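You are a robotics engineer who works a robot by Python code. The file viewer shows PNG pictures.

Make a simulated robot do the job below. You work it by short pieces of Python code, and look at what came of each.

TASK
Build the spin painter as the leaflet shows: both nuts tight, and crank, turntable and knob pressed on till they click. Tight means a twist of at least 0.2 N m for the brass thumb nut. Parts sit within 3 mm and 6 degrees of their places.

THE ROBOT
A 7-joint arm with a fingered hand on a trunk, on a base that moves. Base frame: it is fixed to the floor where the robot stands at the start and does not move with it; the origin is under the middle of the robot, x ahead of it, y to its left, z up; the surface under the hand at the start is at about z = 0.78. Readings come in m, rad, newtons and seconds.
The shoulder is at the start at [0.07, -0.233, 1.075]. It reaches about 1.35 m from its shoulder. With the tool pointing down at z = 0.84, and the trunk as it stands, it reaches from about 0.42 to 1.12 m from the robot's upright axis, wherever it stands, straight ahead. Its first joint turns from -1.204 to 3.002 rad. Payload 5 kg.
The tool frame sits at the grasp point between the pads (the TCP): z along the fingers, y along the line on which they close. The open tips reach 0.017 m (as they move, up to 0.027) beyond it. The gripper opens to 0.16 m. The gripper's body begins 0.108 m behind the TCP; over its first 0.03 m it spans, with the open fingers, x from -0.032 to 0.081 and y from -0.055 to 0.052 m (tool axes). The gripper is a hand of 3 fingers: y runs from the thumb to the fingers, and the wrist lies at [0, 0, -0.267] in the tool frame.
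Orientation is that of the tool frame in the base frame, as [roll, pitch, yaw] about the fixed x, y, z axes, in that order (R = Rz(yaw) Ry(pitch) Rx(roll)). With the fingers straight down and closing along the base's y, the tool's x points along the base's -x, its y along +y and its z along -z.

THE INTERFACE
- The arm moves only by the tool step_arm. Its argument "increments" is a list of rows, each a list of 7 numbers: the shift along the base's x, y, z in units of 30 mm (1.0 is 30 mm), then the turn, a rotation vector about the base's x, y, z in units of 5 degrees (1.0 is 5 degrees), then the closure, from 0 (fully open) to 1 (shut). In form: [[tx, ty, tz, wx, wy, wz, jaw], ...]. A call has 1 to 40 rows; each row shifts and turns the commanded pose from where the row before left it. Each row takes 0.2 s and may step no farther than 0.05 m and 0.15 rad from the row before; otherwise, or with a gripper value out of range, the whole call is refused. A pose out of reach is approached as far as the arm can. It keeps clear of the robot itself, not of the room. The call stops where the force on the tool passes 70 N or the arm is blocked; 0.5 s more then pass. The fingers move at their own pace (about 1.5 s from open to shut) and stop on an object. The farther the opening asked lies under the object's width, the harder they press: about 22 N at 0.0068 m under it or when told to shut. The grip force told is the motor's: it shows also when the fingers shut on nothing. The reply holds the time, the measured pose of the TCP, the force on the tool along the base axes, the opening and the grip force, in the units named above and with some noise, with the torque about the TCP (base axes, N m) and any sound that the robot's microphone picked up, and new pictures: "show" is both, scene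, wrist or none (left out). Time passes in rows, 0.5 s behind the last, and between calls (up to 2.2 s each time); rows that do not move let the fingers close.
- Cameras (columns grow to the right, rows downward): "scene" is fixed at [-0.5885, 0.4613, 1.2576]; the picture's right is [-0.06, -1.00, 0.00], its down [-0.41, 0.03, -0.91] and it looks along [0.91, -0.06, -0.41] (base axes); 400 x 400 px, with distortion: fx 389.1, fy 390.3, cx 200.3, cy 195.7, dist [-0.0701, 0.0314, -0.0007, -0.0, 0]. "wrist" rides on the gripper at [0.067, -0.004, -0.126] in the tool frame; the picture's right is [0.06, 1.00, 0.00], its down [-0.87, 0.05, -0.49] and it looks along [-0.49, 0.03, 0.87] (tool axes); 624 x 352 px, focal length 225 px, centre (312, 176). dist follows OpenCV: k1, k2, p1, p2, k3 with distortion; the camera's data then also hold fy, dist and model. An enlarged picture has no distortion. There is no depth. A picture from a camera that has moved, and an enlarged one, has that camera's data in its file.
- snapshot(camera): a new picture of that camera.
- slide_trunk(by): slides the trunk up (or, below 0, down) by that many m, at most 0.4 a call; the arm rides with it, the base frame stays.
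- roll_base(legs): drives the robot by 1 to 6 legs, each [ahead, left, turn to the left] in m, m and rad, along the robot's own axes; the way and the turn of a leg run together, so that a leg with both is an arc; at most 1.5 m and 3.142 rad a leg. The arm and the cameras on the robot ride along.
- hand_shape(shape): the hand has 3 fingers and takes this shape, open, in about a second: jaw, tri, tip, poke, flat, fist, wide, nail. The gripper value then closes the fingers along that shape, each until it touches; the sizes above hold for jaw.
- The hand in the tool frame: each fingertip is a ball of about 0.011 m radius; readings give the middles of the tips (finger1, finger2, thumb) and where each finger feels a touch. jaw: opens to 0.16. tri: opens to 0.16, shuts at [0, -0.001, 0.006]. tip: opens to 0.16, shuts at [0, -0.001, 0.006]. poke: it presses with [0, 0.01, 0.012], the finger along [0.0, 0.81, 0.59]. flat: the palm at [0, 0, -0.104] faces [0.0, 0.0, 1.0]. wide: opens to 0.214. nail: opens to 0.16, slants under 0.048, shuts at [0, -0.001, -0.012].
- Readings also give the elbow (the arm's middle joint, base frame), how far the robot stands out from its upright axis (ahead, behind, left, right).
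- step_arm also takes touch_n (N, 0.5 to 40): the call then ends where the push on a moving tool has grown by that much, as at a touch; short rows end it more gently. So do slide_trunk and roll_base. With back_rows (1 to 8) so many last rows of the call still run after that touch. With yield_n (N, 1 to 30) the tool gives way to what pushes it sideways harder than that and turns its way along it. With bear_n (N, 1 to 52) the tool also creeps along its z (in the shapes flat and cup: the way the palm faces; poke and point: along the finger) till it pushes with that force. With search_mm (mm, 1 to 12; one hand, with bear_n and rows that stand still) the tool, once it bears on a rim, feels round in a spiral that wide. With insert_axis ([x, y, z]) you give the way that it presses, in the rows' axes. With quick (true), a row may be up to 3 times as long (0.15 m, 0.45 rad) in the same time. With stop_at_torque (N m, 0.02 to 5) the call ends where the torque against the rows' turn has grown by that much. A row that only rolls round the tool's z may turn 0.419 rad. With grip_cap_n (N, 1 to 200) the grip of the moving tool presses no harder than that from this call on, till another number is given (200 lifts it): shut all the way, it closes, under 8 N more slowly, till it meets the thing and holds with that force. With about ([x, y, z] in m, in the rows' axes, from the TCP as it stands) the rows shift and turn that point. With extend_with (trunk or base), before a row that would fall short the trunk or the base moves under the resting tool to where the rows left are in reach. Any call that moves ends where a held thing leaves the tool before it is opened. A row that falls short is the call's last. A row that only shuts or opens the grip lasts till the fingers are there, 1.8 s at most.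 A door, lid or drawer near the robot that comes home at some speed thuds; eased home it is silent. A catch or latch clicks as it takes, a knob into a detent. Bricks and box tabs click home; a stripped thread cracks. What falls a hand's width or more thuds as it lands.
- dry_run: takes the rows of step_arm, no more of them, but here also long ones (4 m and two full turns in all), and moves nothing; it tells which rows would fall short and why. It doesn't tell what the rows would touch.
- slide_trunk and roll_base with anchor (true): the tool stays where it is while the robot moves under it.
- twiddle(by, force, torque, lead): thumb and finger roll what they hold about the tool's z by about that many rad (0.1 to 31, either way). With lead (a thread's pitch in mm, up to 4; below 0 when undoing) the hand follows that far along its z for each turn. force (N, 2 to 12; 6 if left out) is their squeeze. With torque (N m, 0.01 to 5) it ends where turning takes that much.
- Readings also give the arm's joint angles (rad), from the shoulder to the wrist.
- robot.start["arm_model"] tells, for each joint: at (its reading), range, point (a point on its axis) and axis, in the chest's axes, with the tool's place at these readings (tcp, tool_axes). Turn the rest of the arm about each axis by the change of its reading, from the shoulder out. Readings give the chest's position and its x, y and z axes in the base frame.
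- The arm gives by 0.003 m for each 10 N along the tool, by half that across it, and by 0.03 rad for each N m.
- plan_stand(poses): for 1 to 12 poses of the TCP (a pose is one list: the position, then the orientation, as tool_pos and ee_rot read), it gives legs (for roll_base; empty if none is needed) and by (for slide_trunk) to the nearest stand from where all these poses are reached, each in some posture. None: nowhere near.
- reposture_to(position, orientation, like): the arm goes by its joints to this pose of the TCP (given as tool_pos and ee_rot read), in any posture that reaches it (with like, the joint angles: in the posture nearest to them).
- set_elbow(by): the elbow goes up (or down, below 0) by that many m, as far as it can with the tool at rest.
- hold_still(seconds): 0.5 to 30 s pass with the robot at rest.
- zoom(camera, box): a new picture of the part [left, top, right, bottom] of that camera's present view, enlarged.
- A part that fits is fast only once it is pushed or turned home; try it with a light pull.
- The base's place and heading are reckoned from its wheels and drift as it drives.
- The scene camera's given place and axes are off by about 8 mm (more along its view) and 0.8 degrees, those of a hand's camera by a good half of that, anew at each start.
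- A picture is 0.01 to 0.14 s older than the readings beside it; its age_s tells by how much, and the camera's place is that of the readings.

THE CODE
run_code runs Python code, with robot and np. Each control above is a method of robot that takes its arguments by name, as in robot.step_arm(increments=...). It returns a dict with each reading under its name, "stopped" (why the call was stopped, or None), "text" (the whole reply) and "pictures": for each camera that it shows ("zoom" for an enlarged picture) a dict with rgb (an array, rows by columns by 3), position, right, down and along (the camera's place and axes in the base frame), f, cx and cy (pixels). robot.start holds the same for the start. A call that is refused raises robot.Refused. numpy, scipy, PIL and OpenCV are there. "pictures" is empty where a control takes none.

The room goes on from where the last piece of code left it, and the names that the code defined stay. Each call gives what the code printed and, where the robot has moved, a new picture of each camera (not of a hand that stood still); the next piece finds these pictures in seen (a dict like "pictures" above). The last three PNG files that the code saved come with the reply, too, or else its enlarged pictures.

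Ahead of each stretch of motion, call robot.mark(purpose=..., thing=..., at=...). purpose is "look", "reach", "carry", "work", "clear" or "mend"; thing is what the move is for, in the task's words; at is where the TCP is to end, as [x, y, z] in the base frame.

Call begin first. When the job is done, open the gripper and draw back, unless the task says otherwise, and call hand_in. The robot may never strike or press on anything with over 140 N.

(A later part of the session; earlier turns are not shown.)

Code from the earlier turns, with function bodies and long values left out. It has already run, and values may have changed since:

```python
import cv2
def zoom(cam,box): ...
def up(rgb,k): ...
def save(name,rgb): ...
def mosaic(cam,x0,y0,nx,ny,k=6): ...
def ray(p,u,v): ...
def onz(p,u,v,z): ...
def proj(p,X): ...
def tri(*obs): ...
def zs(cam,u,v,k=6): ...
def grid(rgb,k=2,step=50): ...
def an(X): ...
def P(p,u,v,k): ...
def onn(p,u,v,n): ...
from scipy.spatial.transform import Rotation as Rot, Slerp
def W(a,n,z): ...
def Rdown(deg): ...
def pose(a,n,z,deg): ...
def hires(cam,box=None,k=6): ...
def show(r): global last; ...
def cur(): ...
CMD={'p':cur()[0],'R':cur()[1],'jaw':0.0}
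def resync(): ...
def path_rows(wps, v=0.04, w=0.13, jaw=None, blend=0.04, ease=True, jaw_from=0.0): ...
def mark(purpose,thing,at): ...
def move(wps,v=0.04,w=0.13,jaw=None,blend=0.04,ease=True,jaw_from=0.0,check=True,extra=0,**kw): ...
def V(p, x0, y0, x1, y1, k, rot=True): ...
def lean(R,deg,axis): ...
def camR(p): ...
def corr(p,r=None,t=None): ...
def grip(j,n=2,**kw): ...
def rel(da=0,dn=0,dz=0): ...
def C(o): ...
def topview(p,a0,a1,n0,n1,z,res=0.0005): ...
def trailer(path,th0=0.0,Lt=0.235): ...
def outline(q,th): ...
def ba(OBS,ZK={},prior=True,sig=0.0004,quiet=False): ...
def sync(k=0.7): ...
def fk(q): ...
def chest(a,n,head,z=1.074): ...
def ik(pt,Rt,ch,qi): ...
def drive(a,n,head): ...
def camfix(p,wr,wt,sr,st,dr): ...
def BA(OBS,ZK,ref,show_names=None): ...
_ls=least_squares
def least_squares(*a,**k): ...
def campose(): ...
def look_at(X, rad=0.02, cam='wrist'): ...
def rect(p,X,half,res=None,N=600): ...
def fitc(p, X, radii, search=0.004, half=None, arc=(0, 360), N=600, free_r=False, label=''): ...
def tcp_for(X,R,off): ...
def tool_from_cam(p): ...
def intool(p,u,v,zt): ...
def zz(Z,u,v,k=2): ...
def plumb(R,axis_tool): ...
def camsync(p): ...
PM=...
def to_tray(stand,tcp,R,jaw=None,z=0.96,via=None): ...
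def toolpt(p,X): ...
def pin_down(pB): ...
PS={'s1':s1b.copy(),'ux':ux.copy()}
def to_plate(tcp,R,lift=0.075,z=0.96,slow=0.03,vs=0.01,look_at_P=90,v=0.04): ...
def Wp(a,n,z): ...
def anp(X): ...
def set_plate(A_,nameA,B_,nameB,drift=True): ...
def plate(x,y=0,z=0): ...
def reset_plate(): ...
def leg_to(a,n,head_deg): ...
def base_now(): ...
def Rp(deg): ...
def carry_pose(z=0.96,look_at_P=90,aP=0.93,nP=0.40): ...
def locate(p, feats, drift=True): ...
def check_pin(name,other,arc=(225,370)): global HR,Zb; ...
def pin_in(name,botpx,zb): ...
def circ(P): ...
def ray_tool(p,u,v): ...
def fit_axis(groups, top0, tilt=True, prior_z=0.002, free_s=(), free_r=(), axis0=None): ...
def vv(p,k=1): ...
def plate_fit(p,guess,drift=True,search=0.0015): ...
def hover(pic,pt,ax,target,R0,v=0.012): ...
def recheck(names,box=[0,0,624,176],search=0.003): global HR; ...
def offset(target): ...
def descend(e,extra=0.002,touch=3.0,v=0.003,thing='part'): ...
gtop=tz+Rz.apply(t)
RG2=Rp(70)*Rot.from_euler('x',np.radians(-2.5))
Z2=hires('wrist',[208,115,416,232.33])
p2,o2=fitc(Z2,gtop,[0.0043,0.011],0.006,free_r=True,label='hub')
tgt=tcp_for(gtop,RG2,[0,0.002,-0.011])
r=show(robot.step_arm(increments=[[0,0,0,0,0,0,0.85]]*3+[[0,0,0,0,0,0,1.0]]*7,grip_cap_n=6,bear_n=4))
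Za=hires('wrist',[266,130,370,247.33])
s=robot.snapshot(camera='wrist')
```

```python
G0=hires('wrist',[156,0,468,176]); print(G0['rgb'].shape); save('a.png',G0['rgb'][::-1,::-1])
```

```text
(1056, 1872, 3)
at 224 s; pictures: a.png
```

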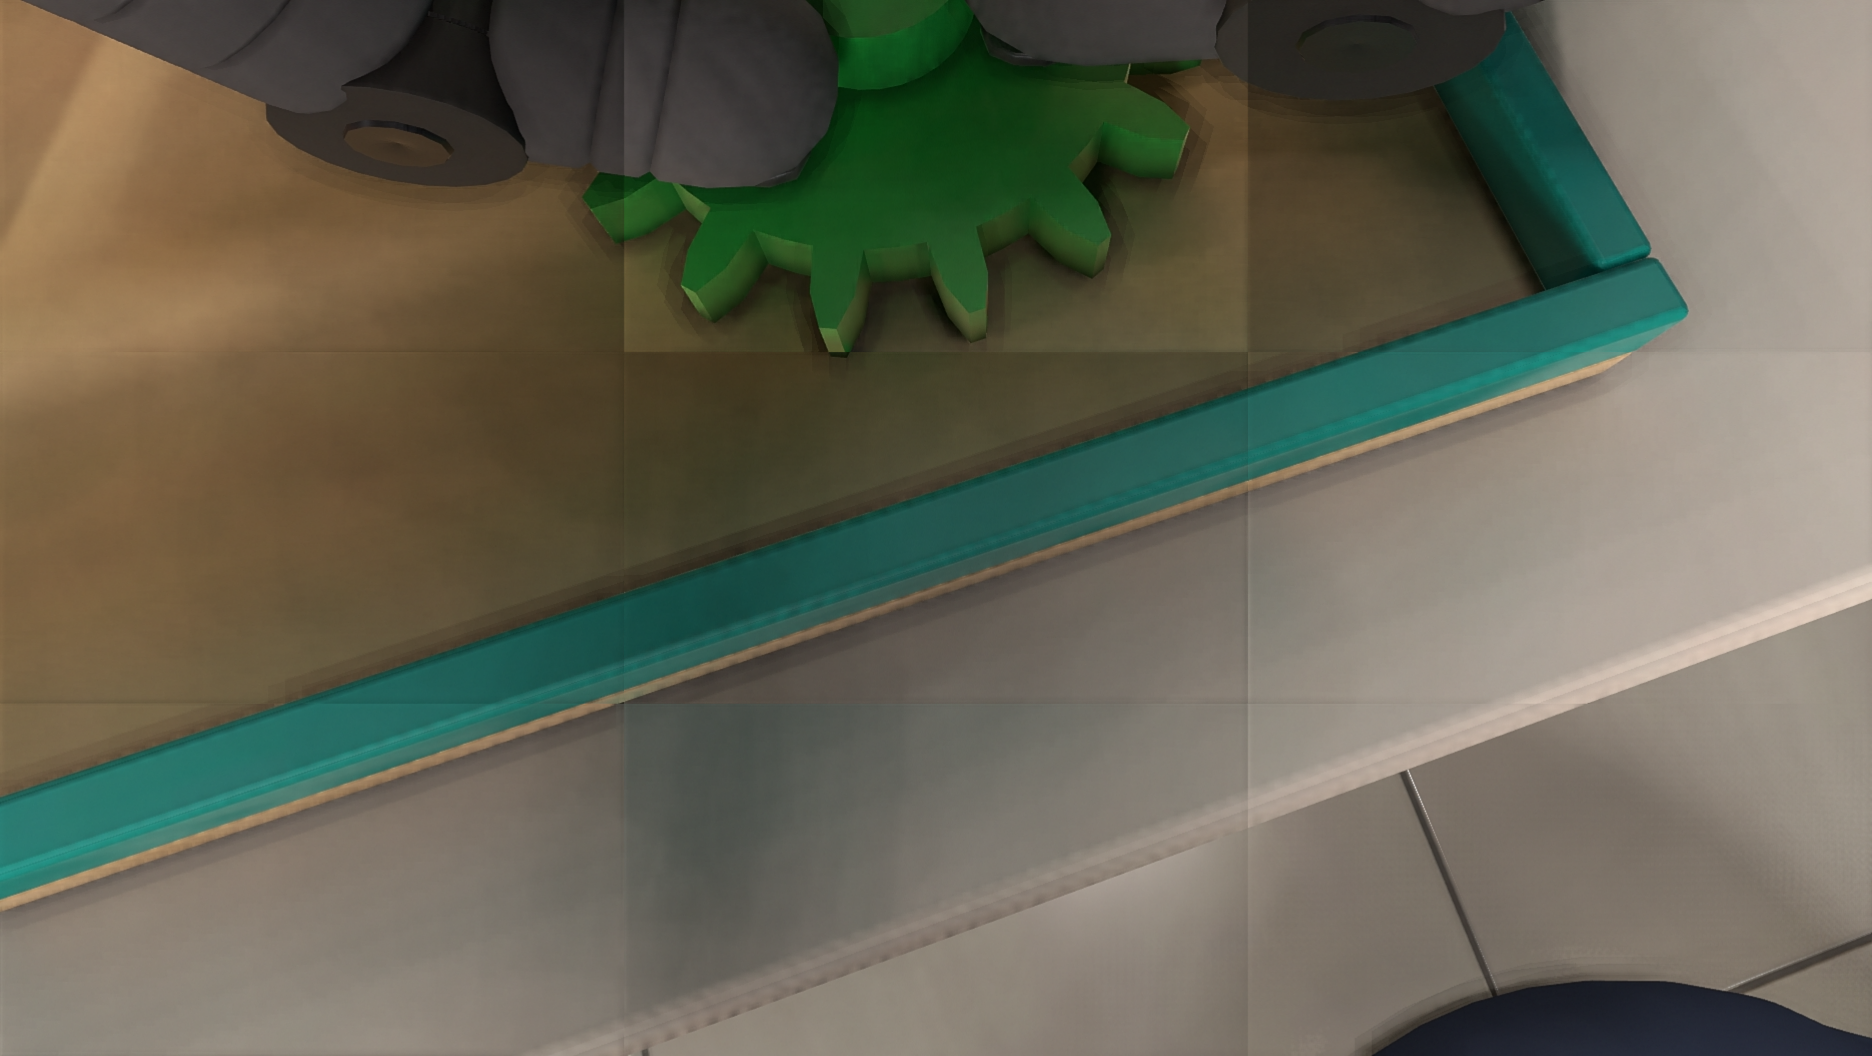

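```python
resync()
mark('carry','green gear',plate('s2',0,0.03))
r=move([(rel(0,0,0.014),None)],v=0.003,ease=False,check=False)
G1=hires('wrist',[208,100,416,276]); save('a.png',G1['rgb'][::-1,::-1])
print(r['text'])
```

```text
t 225.0 stop: None | tcp(a,n,z) [0.1444 0.3001 0.8079] z-axis [-0.042  0.021 -0.999] look 68.1 | F [ 0.2 -0.9 -0.3] T [ 0.02 -0.    0.  ] w 0.0111 g 5.9
   q [2.101, 0.335, -1.943, 2.231, -1.1, 0.241, 2.538] elbow [0.54 0.41 1.33]
   >> touch: [[0.0079, 0.0081, -0.0095], [-0.0078, 0.009, -0.0079], [0.0018, -0.0082, -0.0116]] | joints allow a turn about the tool's z of: [0.524, -5.585]
   err mm [-0.6 -0.1 -1.5] deg 0.1
t: 225.0
tool_pos: [0.2559, 0.2132, 0.8079]
ee_rot: [3.095, 0.004, -2.381]
ft_force: [-0.2, -0.9, -0.3]
ft_torque: [0.02, -0.01, 0.0]
gripper_width: 0.0111
grasp_force: 5.9
shape: nail
fingertips: [[0.0149, 0.0141, -0.012], [-0.0151, 0.0156, -0.0123], [-0.0001, -0.018, -0.0138]]
touch: [[0.0079, 0.0081, -0.0095], [-0.0078, 0.009, -0.0079], [0.0018, -0.0082, -0.0116]]
joint angles: [2.101, 0.335, -1.943, 2.231, -1.1, 0.241, 2.538]
elbow: [0.659, 0.1458, 1.3341]
joints allow a turn about the tool's z of: [0.524, -5.585]
trunk travel left (down, up): [-0.463, 0.477]
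robot x, y, heading: [0.2032, -0.3362, 1.423]
stands out: [0.64, 0.28, 0.28, 0.478]
chest position: [0.2027, -0.3351, 1.0717]
chest axes: [[0.1443, 0.9895, -0.0041], [-0.9895, 0.1443, 0.0024], [0.003, 0.0037, 1.0]]
at 225 s; pictures: scene, wrist, a.png
```

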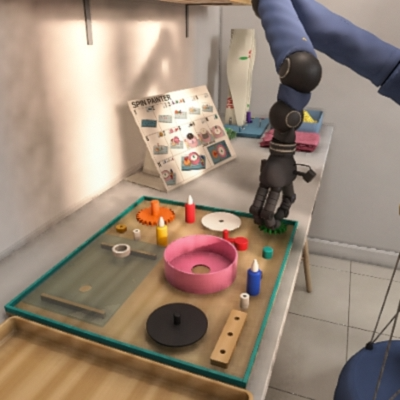

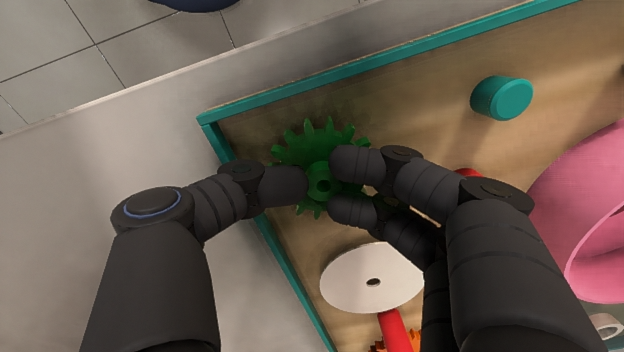

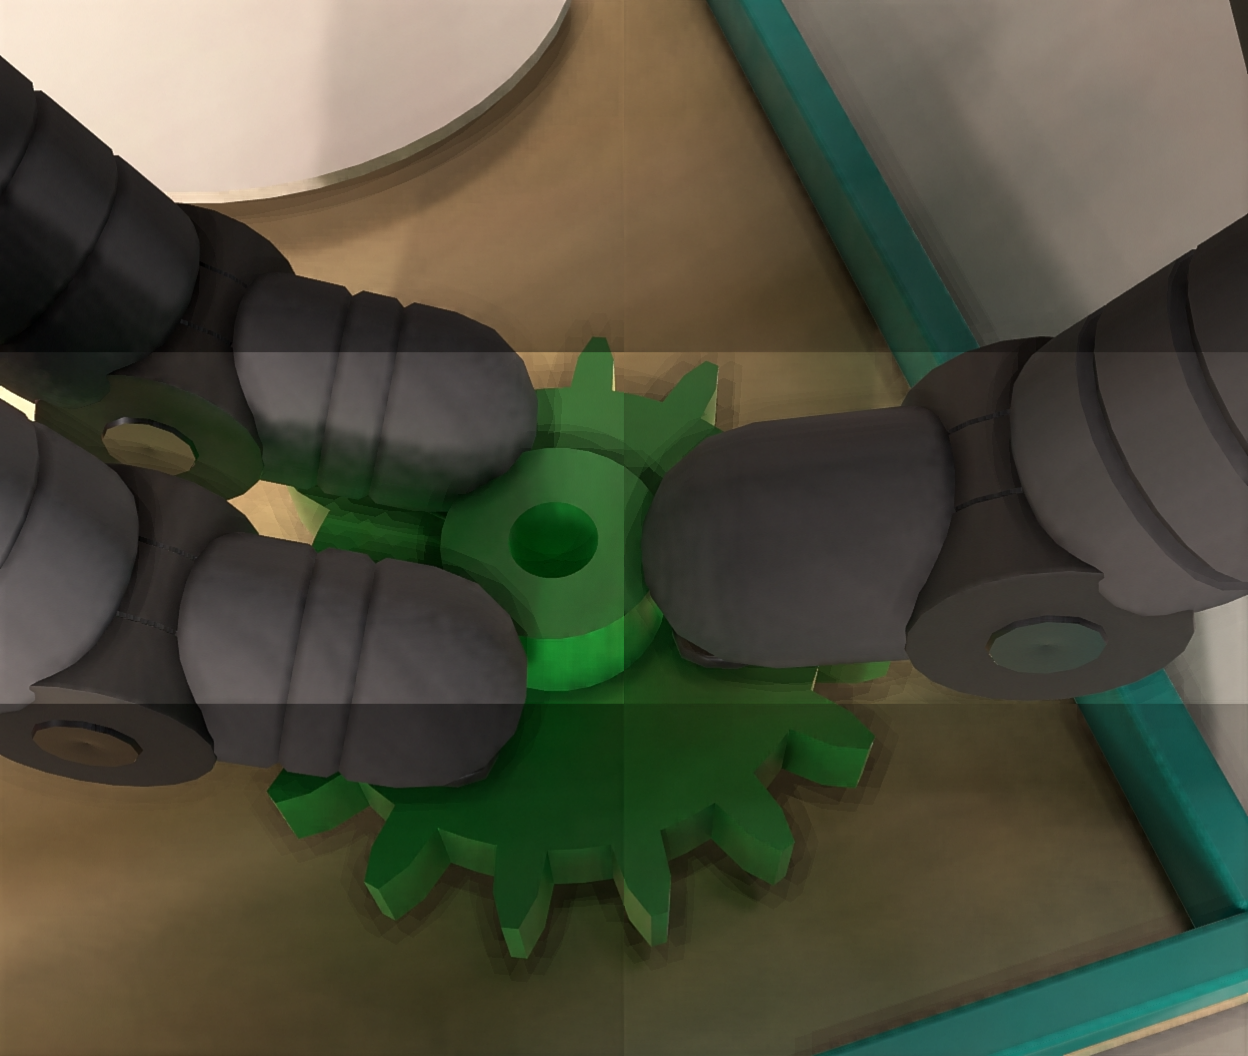

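```python
reset_plate()
RG3=Rp(135)*Rp(70).inv()*RG2
tg=plate('s2',0,0.078)
mark('carry','green gear',plate('s2',0,0.012))
r=to_plate(tg,RG3,lift=0.075,slow=0,look_at_P=105,v=0.035)
G2=hires('wrist',[104,0,520,293]); save('a.png',G2['rgb'][::-1,::-1])
```

```text
t 228.0 stop: None | tcp(a,n,z) [0.3496 0.3768 0.9613] z-axis [-0.004 -0.001 -1.   ] look 136.0 | F [ 0.3  0.3 -0.9] T [0.04 0.02 0.  ] w 0.01 g 6.1
   q [2.426, 0.719, -2.049, 2.248, -1.274, 0.555, 0.939] elbow [0.77 0.3  1.4 ]
   >> touch: [[0.0087, 0.0083, -0.0107], [-0.0097, 0.0084, -0.0079], [0.0004, -0.0089, -0.012]] | joints allow a turn about the tool's z of: [1.92, -4.014]
   err mm [ 0.3 -0.1  1.3] deg 0.24
t 230.3 stop: None | tcp(a,n,z) [0.9606 0.3603 0.9623] z-axis [ 0.002  0.    -1.   ] look 101.7 | F [ 0.1 -0.3 -0.3] T [-0.01  0.    0.05] w 0.0105 g 4.4
   q [2.426, 0.716, -2.049, 2.248, -1.276, 0.555, 0.944] elbow [1.26 0.06 1.4 ]
   >> touch: [[0.0075, 0.0085, -0.0106], [-0.0088, 0.0088, -0.0093], [0.0003, -0.0084, -0.0124]]
   base [ 0.5972 -0.1204] 71.9
t 233.8 stop: None | tcp(a,n,z) [1.1668 0.6009 0.8771] z-axis [-0.035 -0.029 -0.999] look 132.5 | F [-0.6 -0.5 -0.4] T [ 0.03 -0.01 -0.02] w 0.0091 g 6.3
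   q [2.192, 0.557, -2.328, 1.494, -1.227, 0.585, -0.23] elbow [1.23 0.18 1.34]
   >> touch: [[0.008, 0.0081, -0.0078], [-0.0103, 0.0087, -0.0096], [0.001, -0.0083, -0.0106]] | joints allow a turn about the tool's z of: [3.316, -2.793]
   err mm [ 0.4 -1.6 -1.4] deg 0.35
at 234 s; pictures: scene, wrist
```

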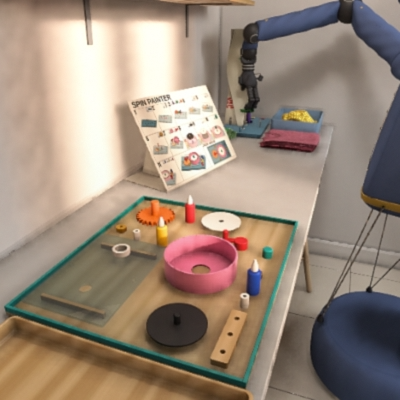

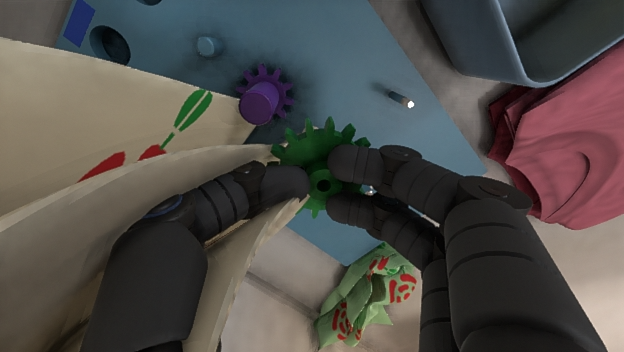

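```python
G3=hires('wrist',[208,41,416,217]); save('a.png',G3['rgb'][::-1,::-1])
save('b.png',cv2.resize(G2['rgb'][::-1,::-1],None,fx=0.5,fy=0.5,interpolation=cv2.INTER_AREA))
print(G2['rgb'].shape,G3['rgb'].shape)
for n in PM: print(n,proj(corr(G2),plate(n)).round(0))
```

```text
(1758, 2496, 3) (1056, 1248, 3)
s1 [[1571. 1104.]]
s2 [[1249.  805.]]
s3 [[986. 561.]]
red [[ 497. -643.]]
yel [[ 245. -126.]]
blue [[ 48. 279.]]
stF [[1841.  619.]]
stB [[1042. 1319.]]
at 234 s; pictures: a.png, b.png
```

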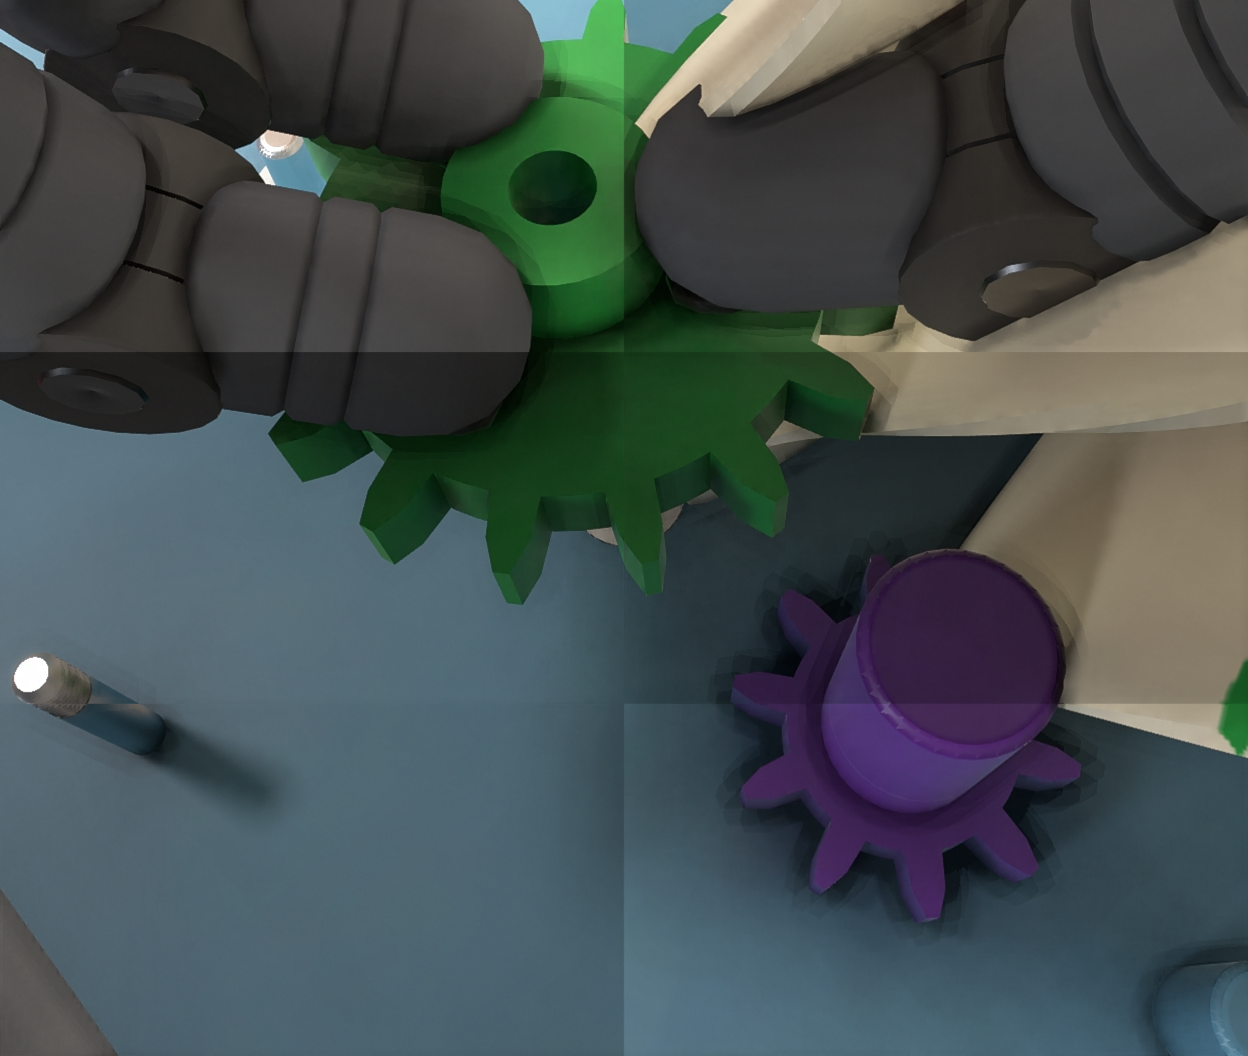

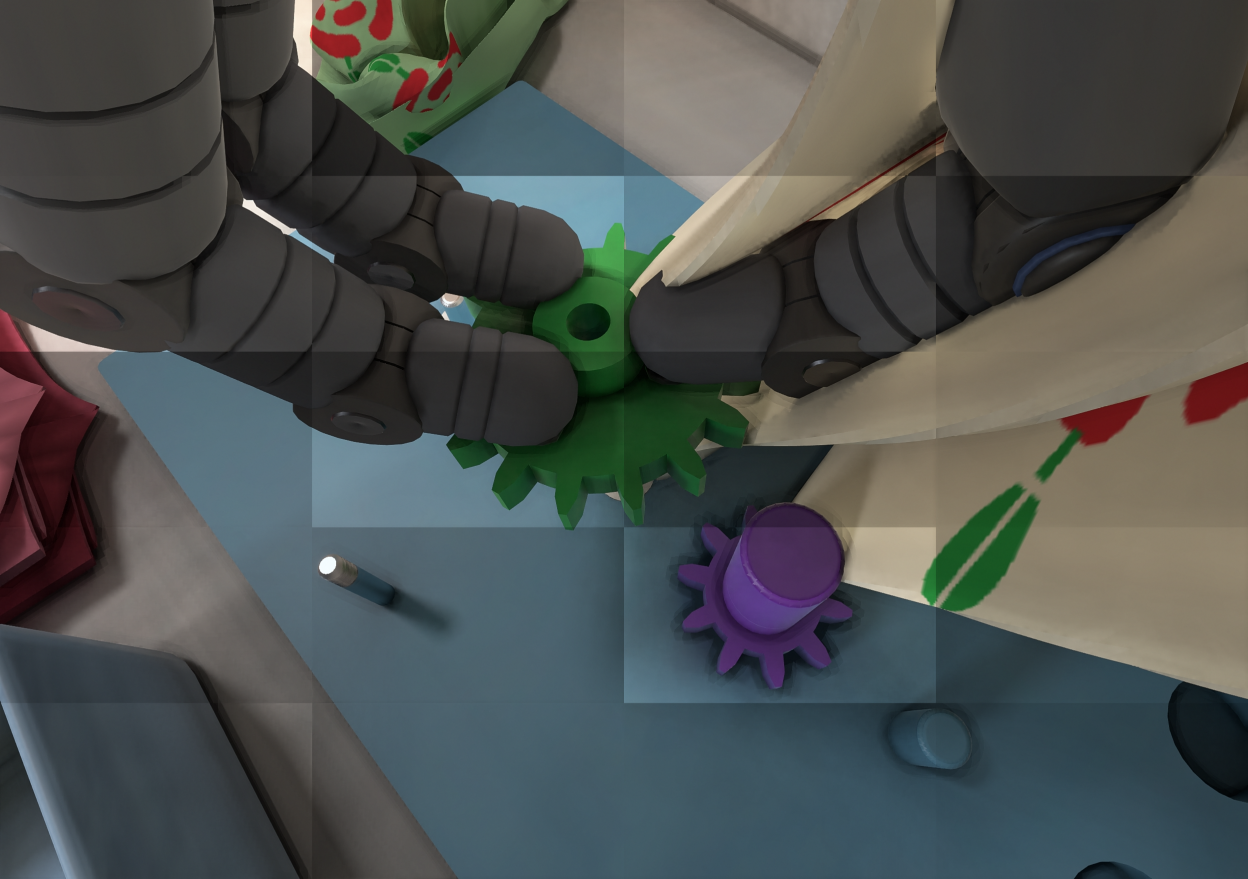

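```python
D2=G2['rgb'][::-1,::-1]
def crop(p,x0,y0,x1,y1,k=2,name='a.png',gam=0.7):
    D=p['rgb'][::-1,::-1]; h,w=D.shape[:2]
    im=up(np.ascontiguousarray(D[y0:y1,x0:x1]),k); im=(255*(im/255.)**gam).astype(np.uint8); save(name,im)
    def f(L): return [(p,w-1-(x0+(u+.5)/k-.5),h-1-(y0+(v+.5)/k-.5)) for u,v in L]
    return f
fa=crop(G2,880,430,1520,1080,2,'a.png')
fb=crop(G2,1330,980,1730,1400,3,'b.png')
```

```text
at 234 s; pictures: a.png, b.png
```

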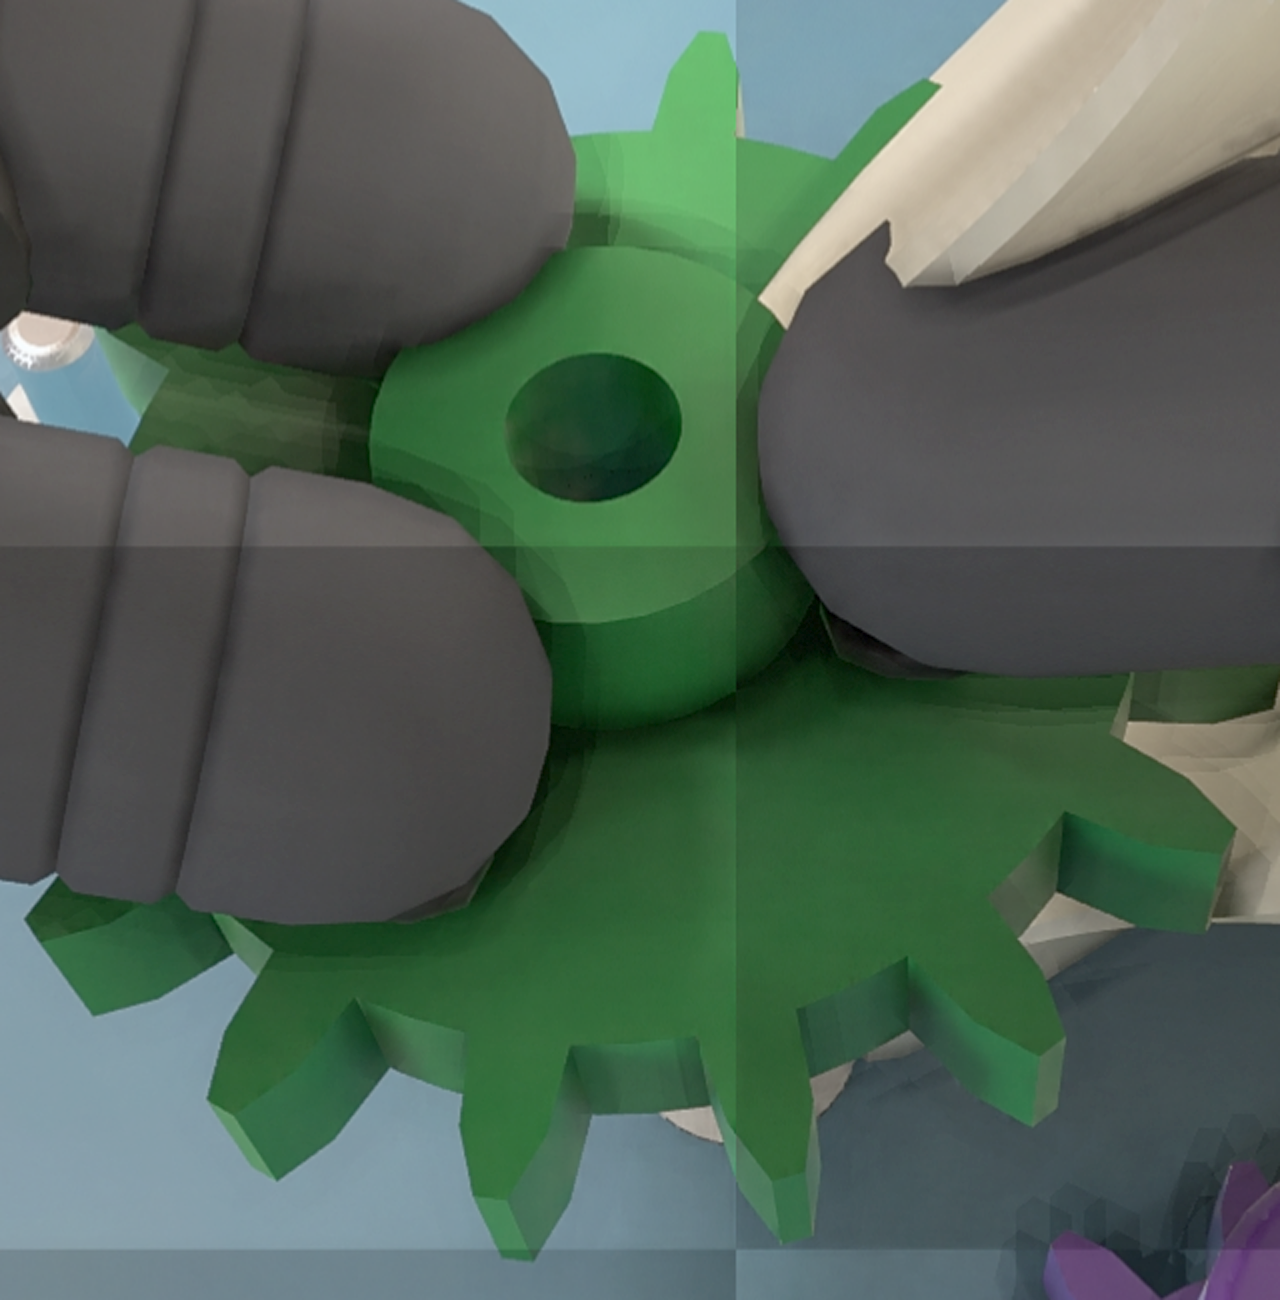

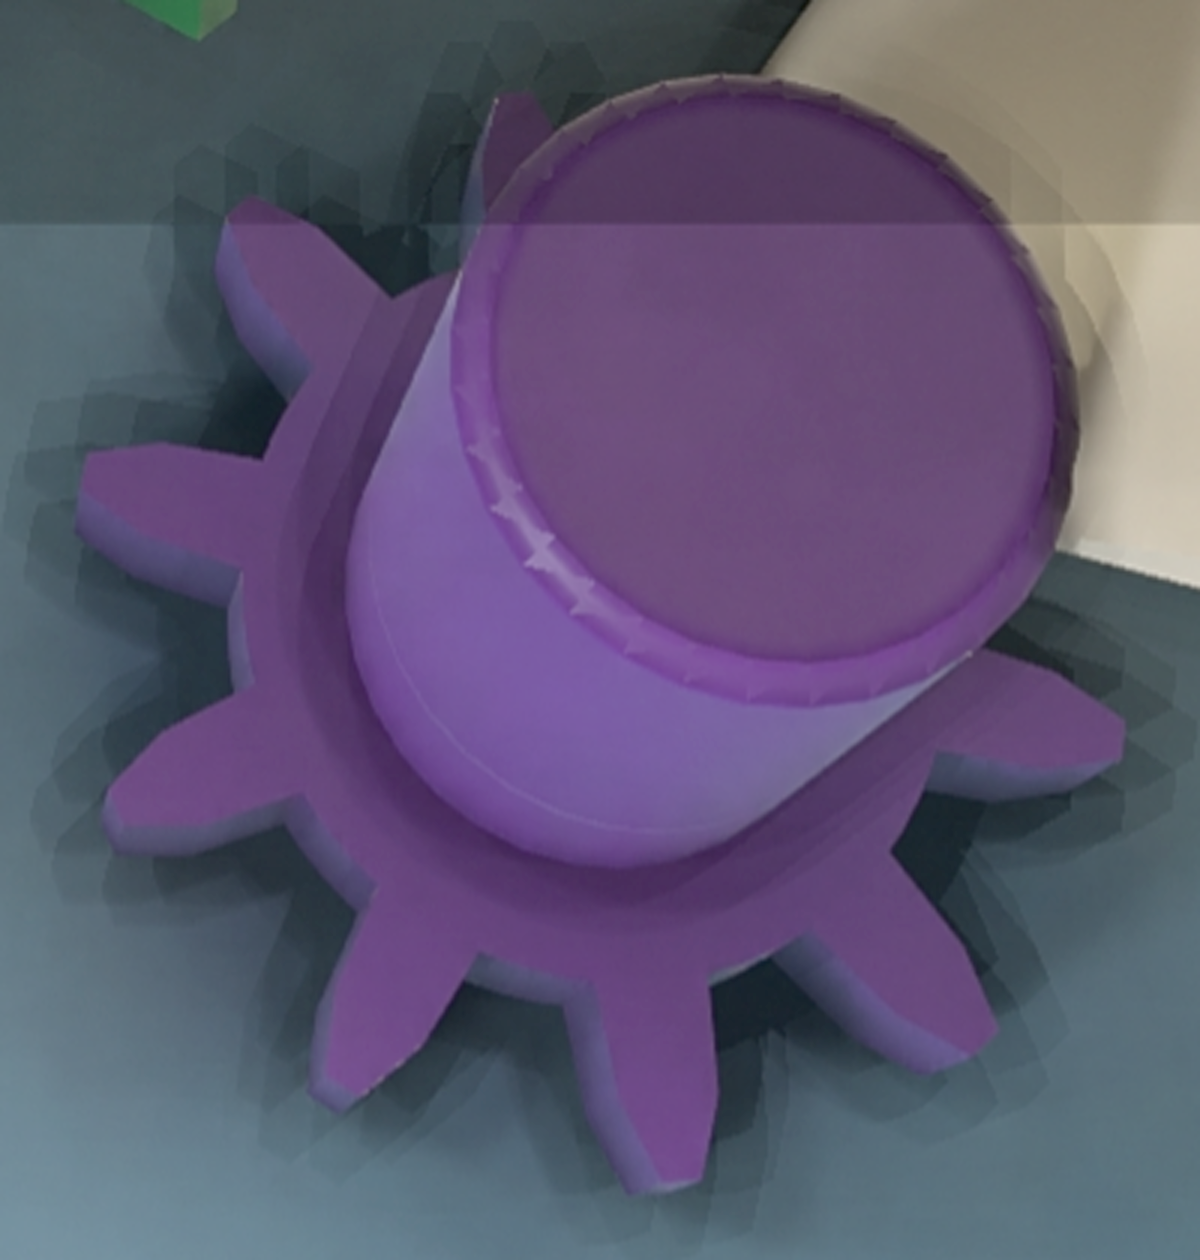

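```python
def ray_pt(o,d,X): v=X-o; return v-d*(v@d)
def gear_in_tool(tips,nt,rt,circ,c0,hub_h=0.010,th=0.010,free_h=True):
    # tips: list of (index, depth below face, obs); circ: list of (r, height above the face, [obs]); frame: face centre c, axis = +z (down)
    T=[(i,dz,ray_tool(*o)) for i,dz,o in tips]; Cc=[(r,h,[ray_tool(*o) for o in os]) for r,h,os in circ]
    o,d=T[0][2]; P=o+d*(c0[2]-o[2])/d[2]; ph0=np.arctan2(P[1]-c0[1],P[0]-c0[0])-T[0][0]*2*np.pi/nt
    def res(x):
        c=x[:3];R=Rot.from_rotvec([x[3],x[4],0]);ax=R.apply([0,0,1]);out=[]
        for i,dz,(o,d) in T:
            a=x[5]+i*2*np.pi/nt; out+=list(ray_pt(o,d/np.linalg.norm(d),c+R.apply([x[6]*np.cos(a),x[6]*np.sin(a),dz*x[8]/th]))/0.0001)
        for r,h,rs in Cc:
            cc=c-ax*h*x[7]/hub_h
            for o,d in rs: out.append((np.linalg.norm(o+d*((cc-o)@ax)/(d@ax)-cc)-r)/0.0001)
        return np.r_[out,(x[2]-c0[2])/0.002,(x[6]-rt)/0.0002,(x[7]-hub_h)/0.001,(x[8]-th)/0.001]
    s=_ls(res,np.r_[c0,0,0,ph0,rt,hub_h,th],x_scale=0.001);x=s.x;sd=np.sqrt(np.diag(np.linalg.inv(s.jac.T@s.jac)))
    R=Rot.from_rotvec([x[3],x[4],0]);ax=R.apply([0,0,1])
    print('face mm',(x[:3]*1000).round(1),'+-',(sd[:3]*1000).round(1),'tilt',np.degrees(ax[:2]).round(1),'+-',np.degrees(sd[3:5]).round(1),'phase',np.degrees(x[5]).round(1),'rt,h,th',(x[6:]*1000).round(1),'rms',np.sqrt(np.mean(s.fun**2)).round(2))
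    return x[:3],ax,R.apply([np.cos(x[5]),np.sin(x[5]),0])
tp=fa([(34,930),(221,1104),(490,1198),(788,1176),(1049,1048),(1228,840),(711,33),(930,82)]); bt=fa([(265,1175),(518,1260),(798,1241),(1044,1118)])
for o in tp: P=intool(*o,0.0); print(np.degrees(np.arctan2(P[1]-0.003,P[0])).round(1),np.hypot(P[0],P[1]-0.003).round(4))
idx=[0,-1,-2,-3,-4,-5,-10,-9]
hub=fa([(371,440),(385,378),(600,246),(700,268),(560,622),(640,619),(720,585),(765,545)]); bore=fa([(505,435),(682,422),(600,353),(588,502),(530,378),(660,372),(655,478),(528,484)]); hb=fa([(600,729),(680,716),(750,684),(800,625)])
gc,gax,gph=gear_in_tool([(i,0,o) for i,o in zip(idx,tp)]+[(i,0.010,o) for i,o in zip([-1,-2,-3,-4],bt)],16,0.0348,[(0.011,0.010,hub),(0.0043,0.010,bore),(0.011,0,hb)],np.array([0,0.003,0.0]))
# purple gear
pt=fb([(515,96),(240,207),(86,474),(110,807),(332,1084),(681,1181),(984,1041),(1122,738)])
def gear_on_plate(obs,idx,nt,z):
    P=np.array([onz(*C(o),z) for o in obs]); e=np.exp(1j*2*np.pi*np.array(idx)/nt); w=P[:,0]+1j*P[:,1]
    sol=np.linalg.lstsq(np.c_[np.ones(len(e)),e],w,rcond=None)[0]; c=np.array([sol[0].real,sol[0].imag,z])
    print('  centre',an(c),'r %.4f'%abs(sol[1]),'phase(base) %.1f'%np.degrees(np.angle(sol[1])),'res mm',(np.abs(w-sol[0]-sol[1]*e)*1000).round(2)); return c,np.angle(sol[1])
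pc,pph=gear_on_plate(pt,range(8),10,plate('s3')[2]+0.010)
print(an(plate('s3')))
ptop,o1=fitc(G2,pc+[0,0,0.043],[0.0092],0.003,free_r=True,label='purple top')
F={}; F['stF'],o2=fitc(G2,onz(*C(vv(G2,0.5)([(327,565)])[0]),plate('stF')[2]),[0.002],0.0015,label='stF')
save('a.png',np.hstack([o1,o2]))
```

```text
49.5 0.0348
27.7 0.0346
5.1 0.0344
-18.2 0.034
-41.8 0.034
-65.9 0.0345
-175.9 0.0357
-154.7 0.0362
face mm [-0.6  3.2 -0.5] +- [0.2 0.  0.4] tilt [ 0.9 -3.6] +- [0.2 0.2] phase 49.4 rt,h,th [35.1 11.  10.3] rms 0.79
  centre [1.219  0.6049 0.8105] r 0.0233 phase(base) 114.8 res mm [0.09 0.1  0.2  0.19 0.34 0.08 0.13 0.15]
[1.2184 0.6041 0.8005]
  fit purple top [1.2191 0.6051 0.8535] off mm [0.2 0.1] score 0.42 r x1.069
  fit stF [1.1429 0.5283 0.8375] off mm [-0.   0.1] score 0.99 r x1.000
at 234 s; pictures: a.png
```

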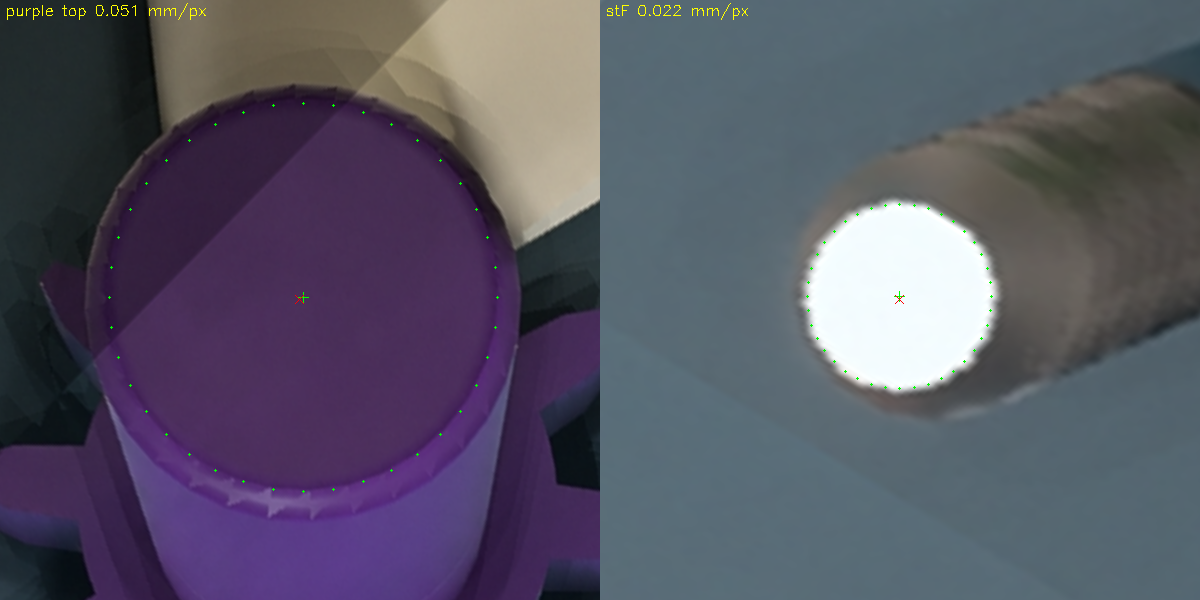

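```python
PM.update(pg=(0.132,0,0.010),ptop=(0.132,0,0.053),p1=(0,0,0.017),p2=(0.08,0,0.017))
F['pg']=pc;F['ptop']=ptop
Zb=look_at(plate('blue'),0.02); Xb,o3=fitc(Zb,plate('blue'),[0.0138],0.003,arc=(200,400),label='blue'); F['blue']=Xb
X1,o4=fitc(G2,onz(*C(fa([(45,330)])[0]),plate('p1')[2]),[0.003],0.001,arc=(200,380),label='p1',free_r=True); F['p1']=X1
save('a.png',np.hstack([o3,o4]))
locate(G2,F)
def mesh_turn(ph_fixed,n_fixed,line,ph_held,n_held):
    # line: direction from the fixed gear to the held one; returns needed turn of the held gear (rad), nearest
    s=((ph_fixed-line)*n_fixed/(2*np.pi))          # fixed tooth's offset from the line, in pitches
    want=line+np.pi-(s+0.5)*2*np.pi/n_held
    p=2*np.pi/n_held; return (want-ph_held+p/2)%p-p/2
tc,Rc=tool_from_cam(G2); R0=plumb(Rc,gax); d=R0.apply(gph); line=np.arctan2(-PS['ux'][1],-PS['ux'][0])
dt=mesh_turn(pph,10,line,np.arctan2(d[1],d[0]),16); print('turn deg',np.degrees(dt), 'lean now',np.degrees(an(Rc.apply(gax))[:2]))
```

```text
fit blue [1.3228 0.6636 0.8   ] off mm [0.6 1.3] score 0.89 r x1.000
  fit p1 [1.0858 0.6011 0.8175] off mm [-0.4  0.1] score 0.36 r x0.944
  plate s1 [1.0868 0.6008 0.8018] angle 1.70 res mm [0.39 0.28 0.44 0.34 0.06]
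turn deg 1.3189439269036316 lean now [1.2921 0.1072]
at 234 s; pictures: a.png
```

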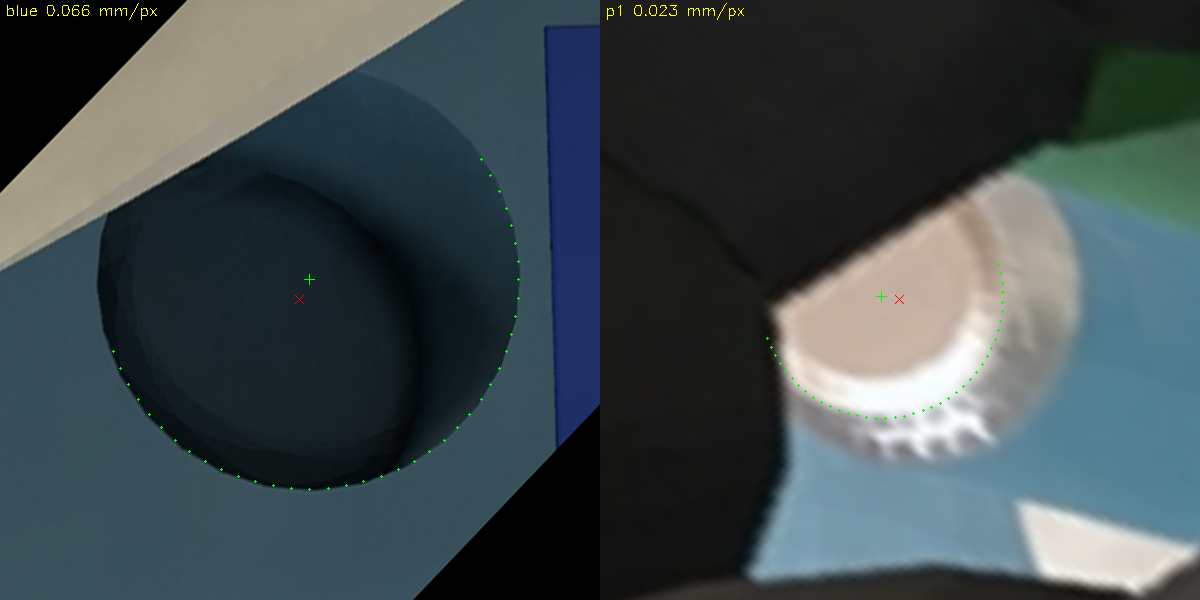

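```python
Rg=Rot.from_euler('z',dt)*R0
mark('carry','green gear',plate('s2',0,0.012))
r=hover(G2,gc,gax,plate('s2',0,0.030),Rg,v=0.010)
HR=hires('wrist',[156,0,468,235])
F={}
F['ptop'],o1=fitc(HR,plate('ptop'),[0.0098],0.003,N=300,label='ptop')
F['stF'],o2=fitc(HR,plate('stF'),[0.002],0.003,N=300,label='stF')
save('a.png',np.hstack([o1,o2])); save('b.png',cv2.resize(HR['rgb'][::-1,::-1],None,fx=0.66,fy=0.66,interpolation=cv2.INTER_AREA))
```

```text
t 235.6 stop: None | tcp(a,n,z) [1.169  0.6049 0.8315] z-axis [-0.06  -0.033 -0.998] look 134.0 | F [ 1.5 -0.3 -0.5] T [ 0.02  0.01 -0.02] w 0.0093 g 4.2
   q [2.107, 0.583, -2.281, 1.475, -1.22, 0.538, -0.265] elbow [1.25 0.19 1.3 ]
   >> touch: [[0.0075, 0.0075, -0.0092], [-0.0103, 0.0079, -0.0065], [0.0011, -0.0086, -0.0127]] | joints allow a turn about the tool's z of: [3.316, -2.793]
   err mm [-0.4 -0.1  0.4] deg 0.29
  fit ptop [1.219  0.6033 0.8548] off mm [ 0.3 -1.4] score 0.48 r x1.000
  fit stF [1.1448 0.5285 0.8388] off mm [0.8 0.1] score 0.89 r x1.000
at 236 s; pictures: scene, wrist, a.png, b.png
```

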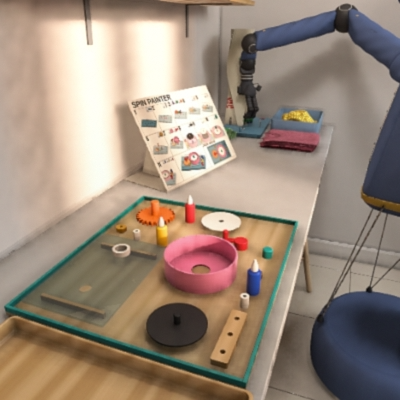

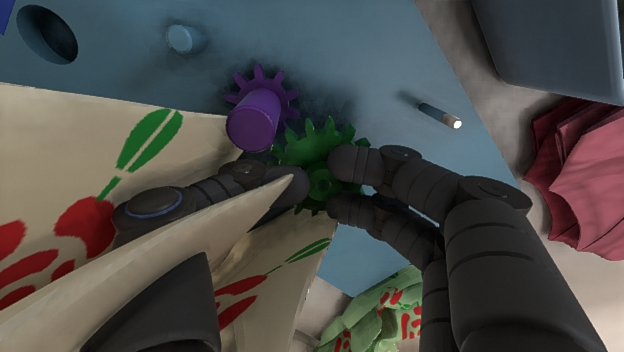

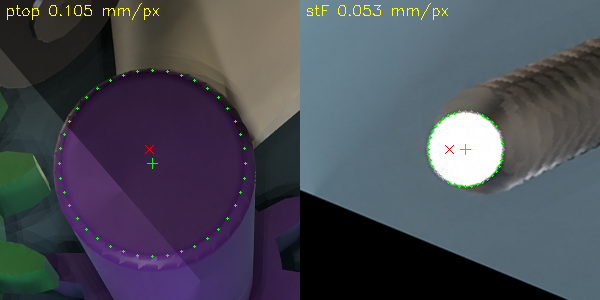

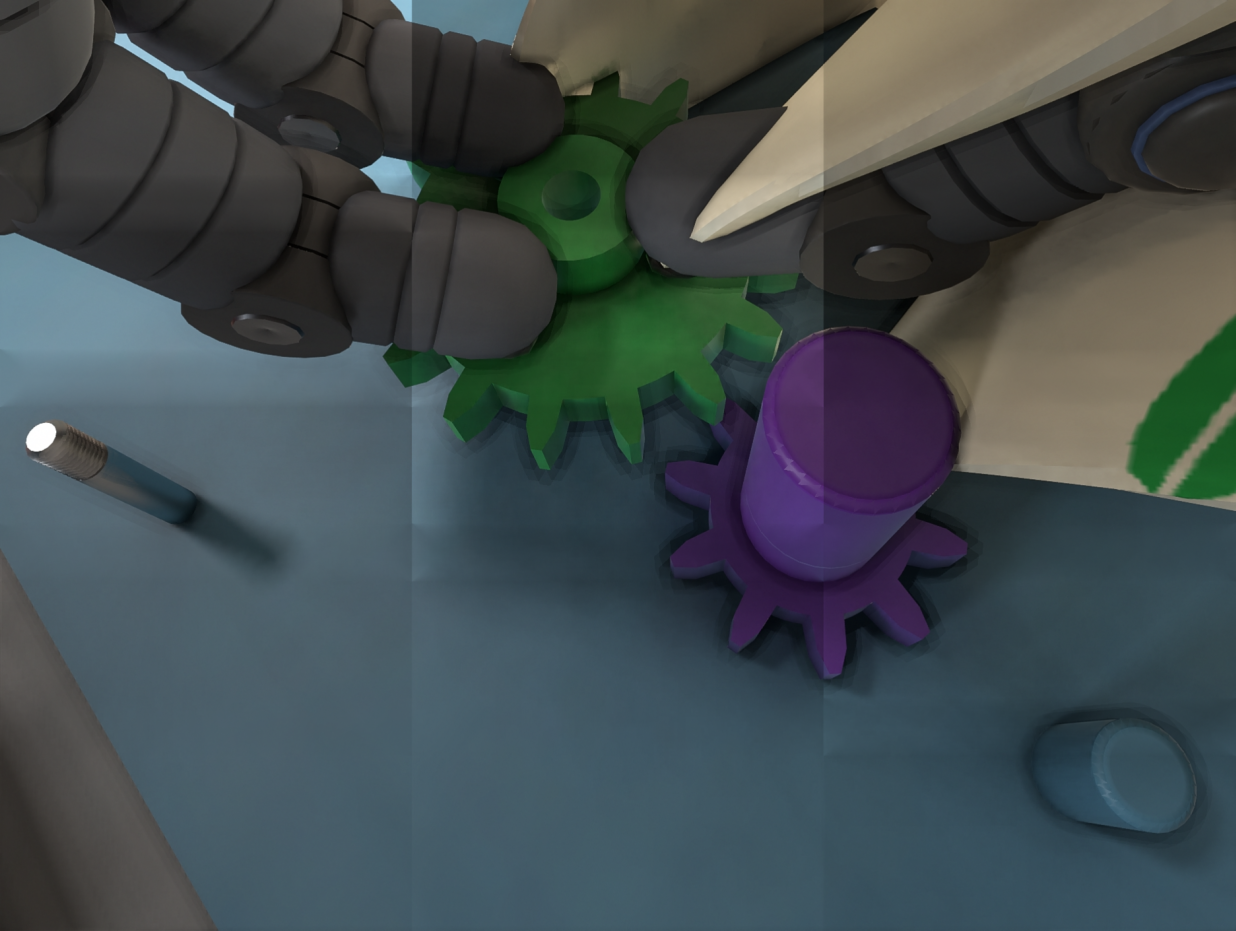

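```python
fb=crop(HR,980,660,1500,1060,2,'b.png')
Zb=look_at(plate('blue'),0.02); F['blue'],o3=fitc(Zb,plate('blue'),[0.0138],0.003,arc=(0,360),label='blue',N=300)
F['ptop'],o1=fitc(HR,plate('ptop')+W(0.0005,0,0),[0.0094],0.001,N=300,label='ptop',free_r=True)
save('a.png',np.hstack([o1,o3])); r=show(robot.hold_still(seconds=0.5))
```

```text
fit blue [1.3204 0.6604 0.8013] off mm [-2.2 -2.4] score 0.62 r x1.000
  fit ptop [1.2194 0.6032 0.8548] off mm [ 0.2 -1.5] score 0.46 r x1.075
t 236.1 stop: None | tcp(a,n,z) [1.1692 0.605  0.8315] z-axis [-0.06  -0.033 -0.998] look 134.0 | F [0.4 1.  0.6] T [-0.02 -0.02  0.04] w 0.0094 g 4.3
   q [2.107, 0.583, -2.281, 1.475, -1.22, 0.538, -0.265] elbow [1.25 0.19 1.3 ]
   >> mean force: [0.26, 0.07, -0.45] | touch: [[0.0084, 0.0074, -0.0082], [-0.0089, 0.0075, -0.0064], [0.0009, -0.0078, -0.0122]]
at 236 s; pictures: scene, wrist, b.png, a.png
```

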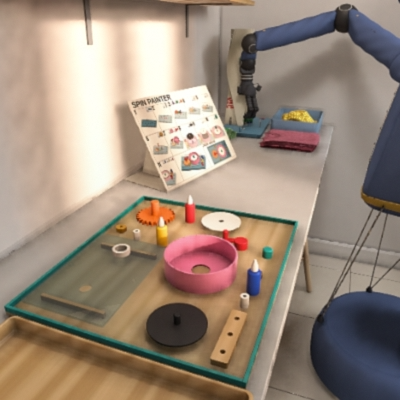

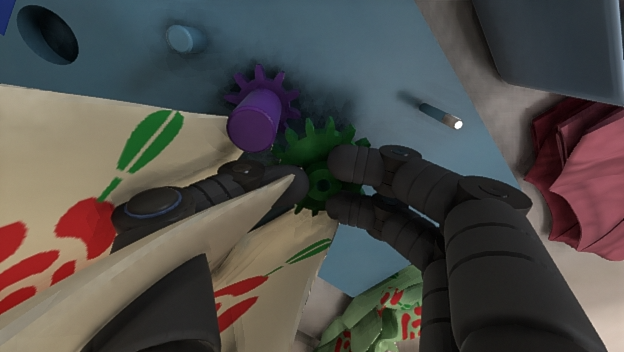

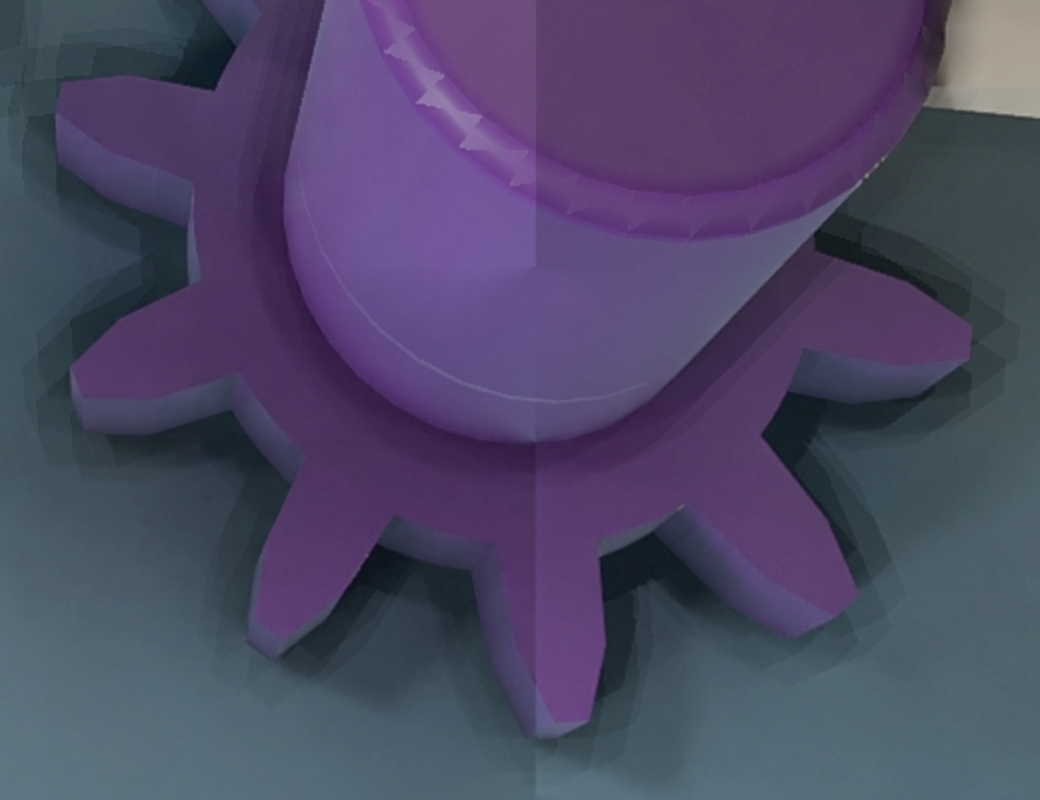

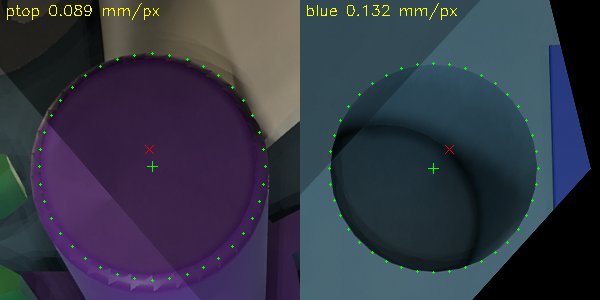

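```python
pc,pph=gear_on_plate(fb([(60,101),(77,381),(272,632),(572,721),(846,602),(971,341)]),range(2,8),10,plate('pg')[2])
F={'pg':pc,'ptop':W(1.2198,0.6037,0.8548),'stF':F['stF'],'blue':F['blue']}
locate(HR,F,False)
e=offset(plate('s2',0,0.010))
tc,Rc=tool_from_cam(HR); d=Rc.apply(gph); print('turn left',np.degrees(mesh_turn(pph,10,np.arctan2(-PS['ux'][1],-PS['ux'][0]),np.arctan2(d[1],d[0]),16)))
```

```text
centre [1.219  0.6032 0.8118] r 0.0227 phase(base) 115.0 res mm [0.1  0.14 0.1  0.06 0.09 0.08]
  plate s1 [1.0867 0.6004 0.7995] angle 1.64 res mm [0.34 0.99 0.61 0.69]
off mm [ -0.1  -1.2 -20.2] lean deg [-0.1 -0.2]
turn left -0.22609126356761722
at 236 s; pictures: none, as the robot has not moved
```

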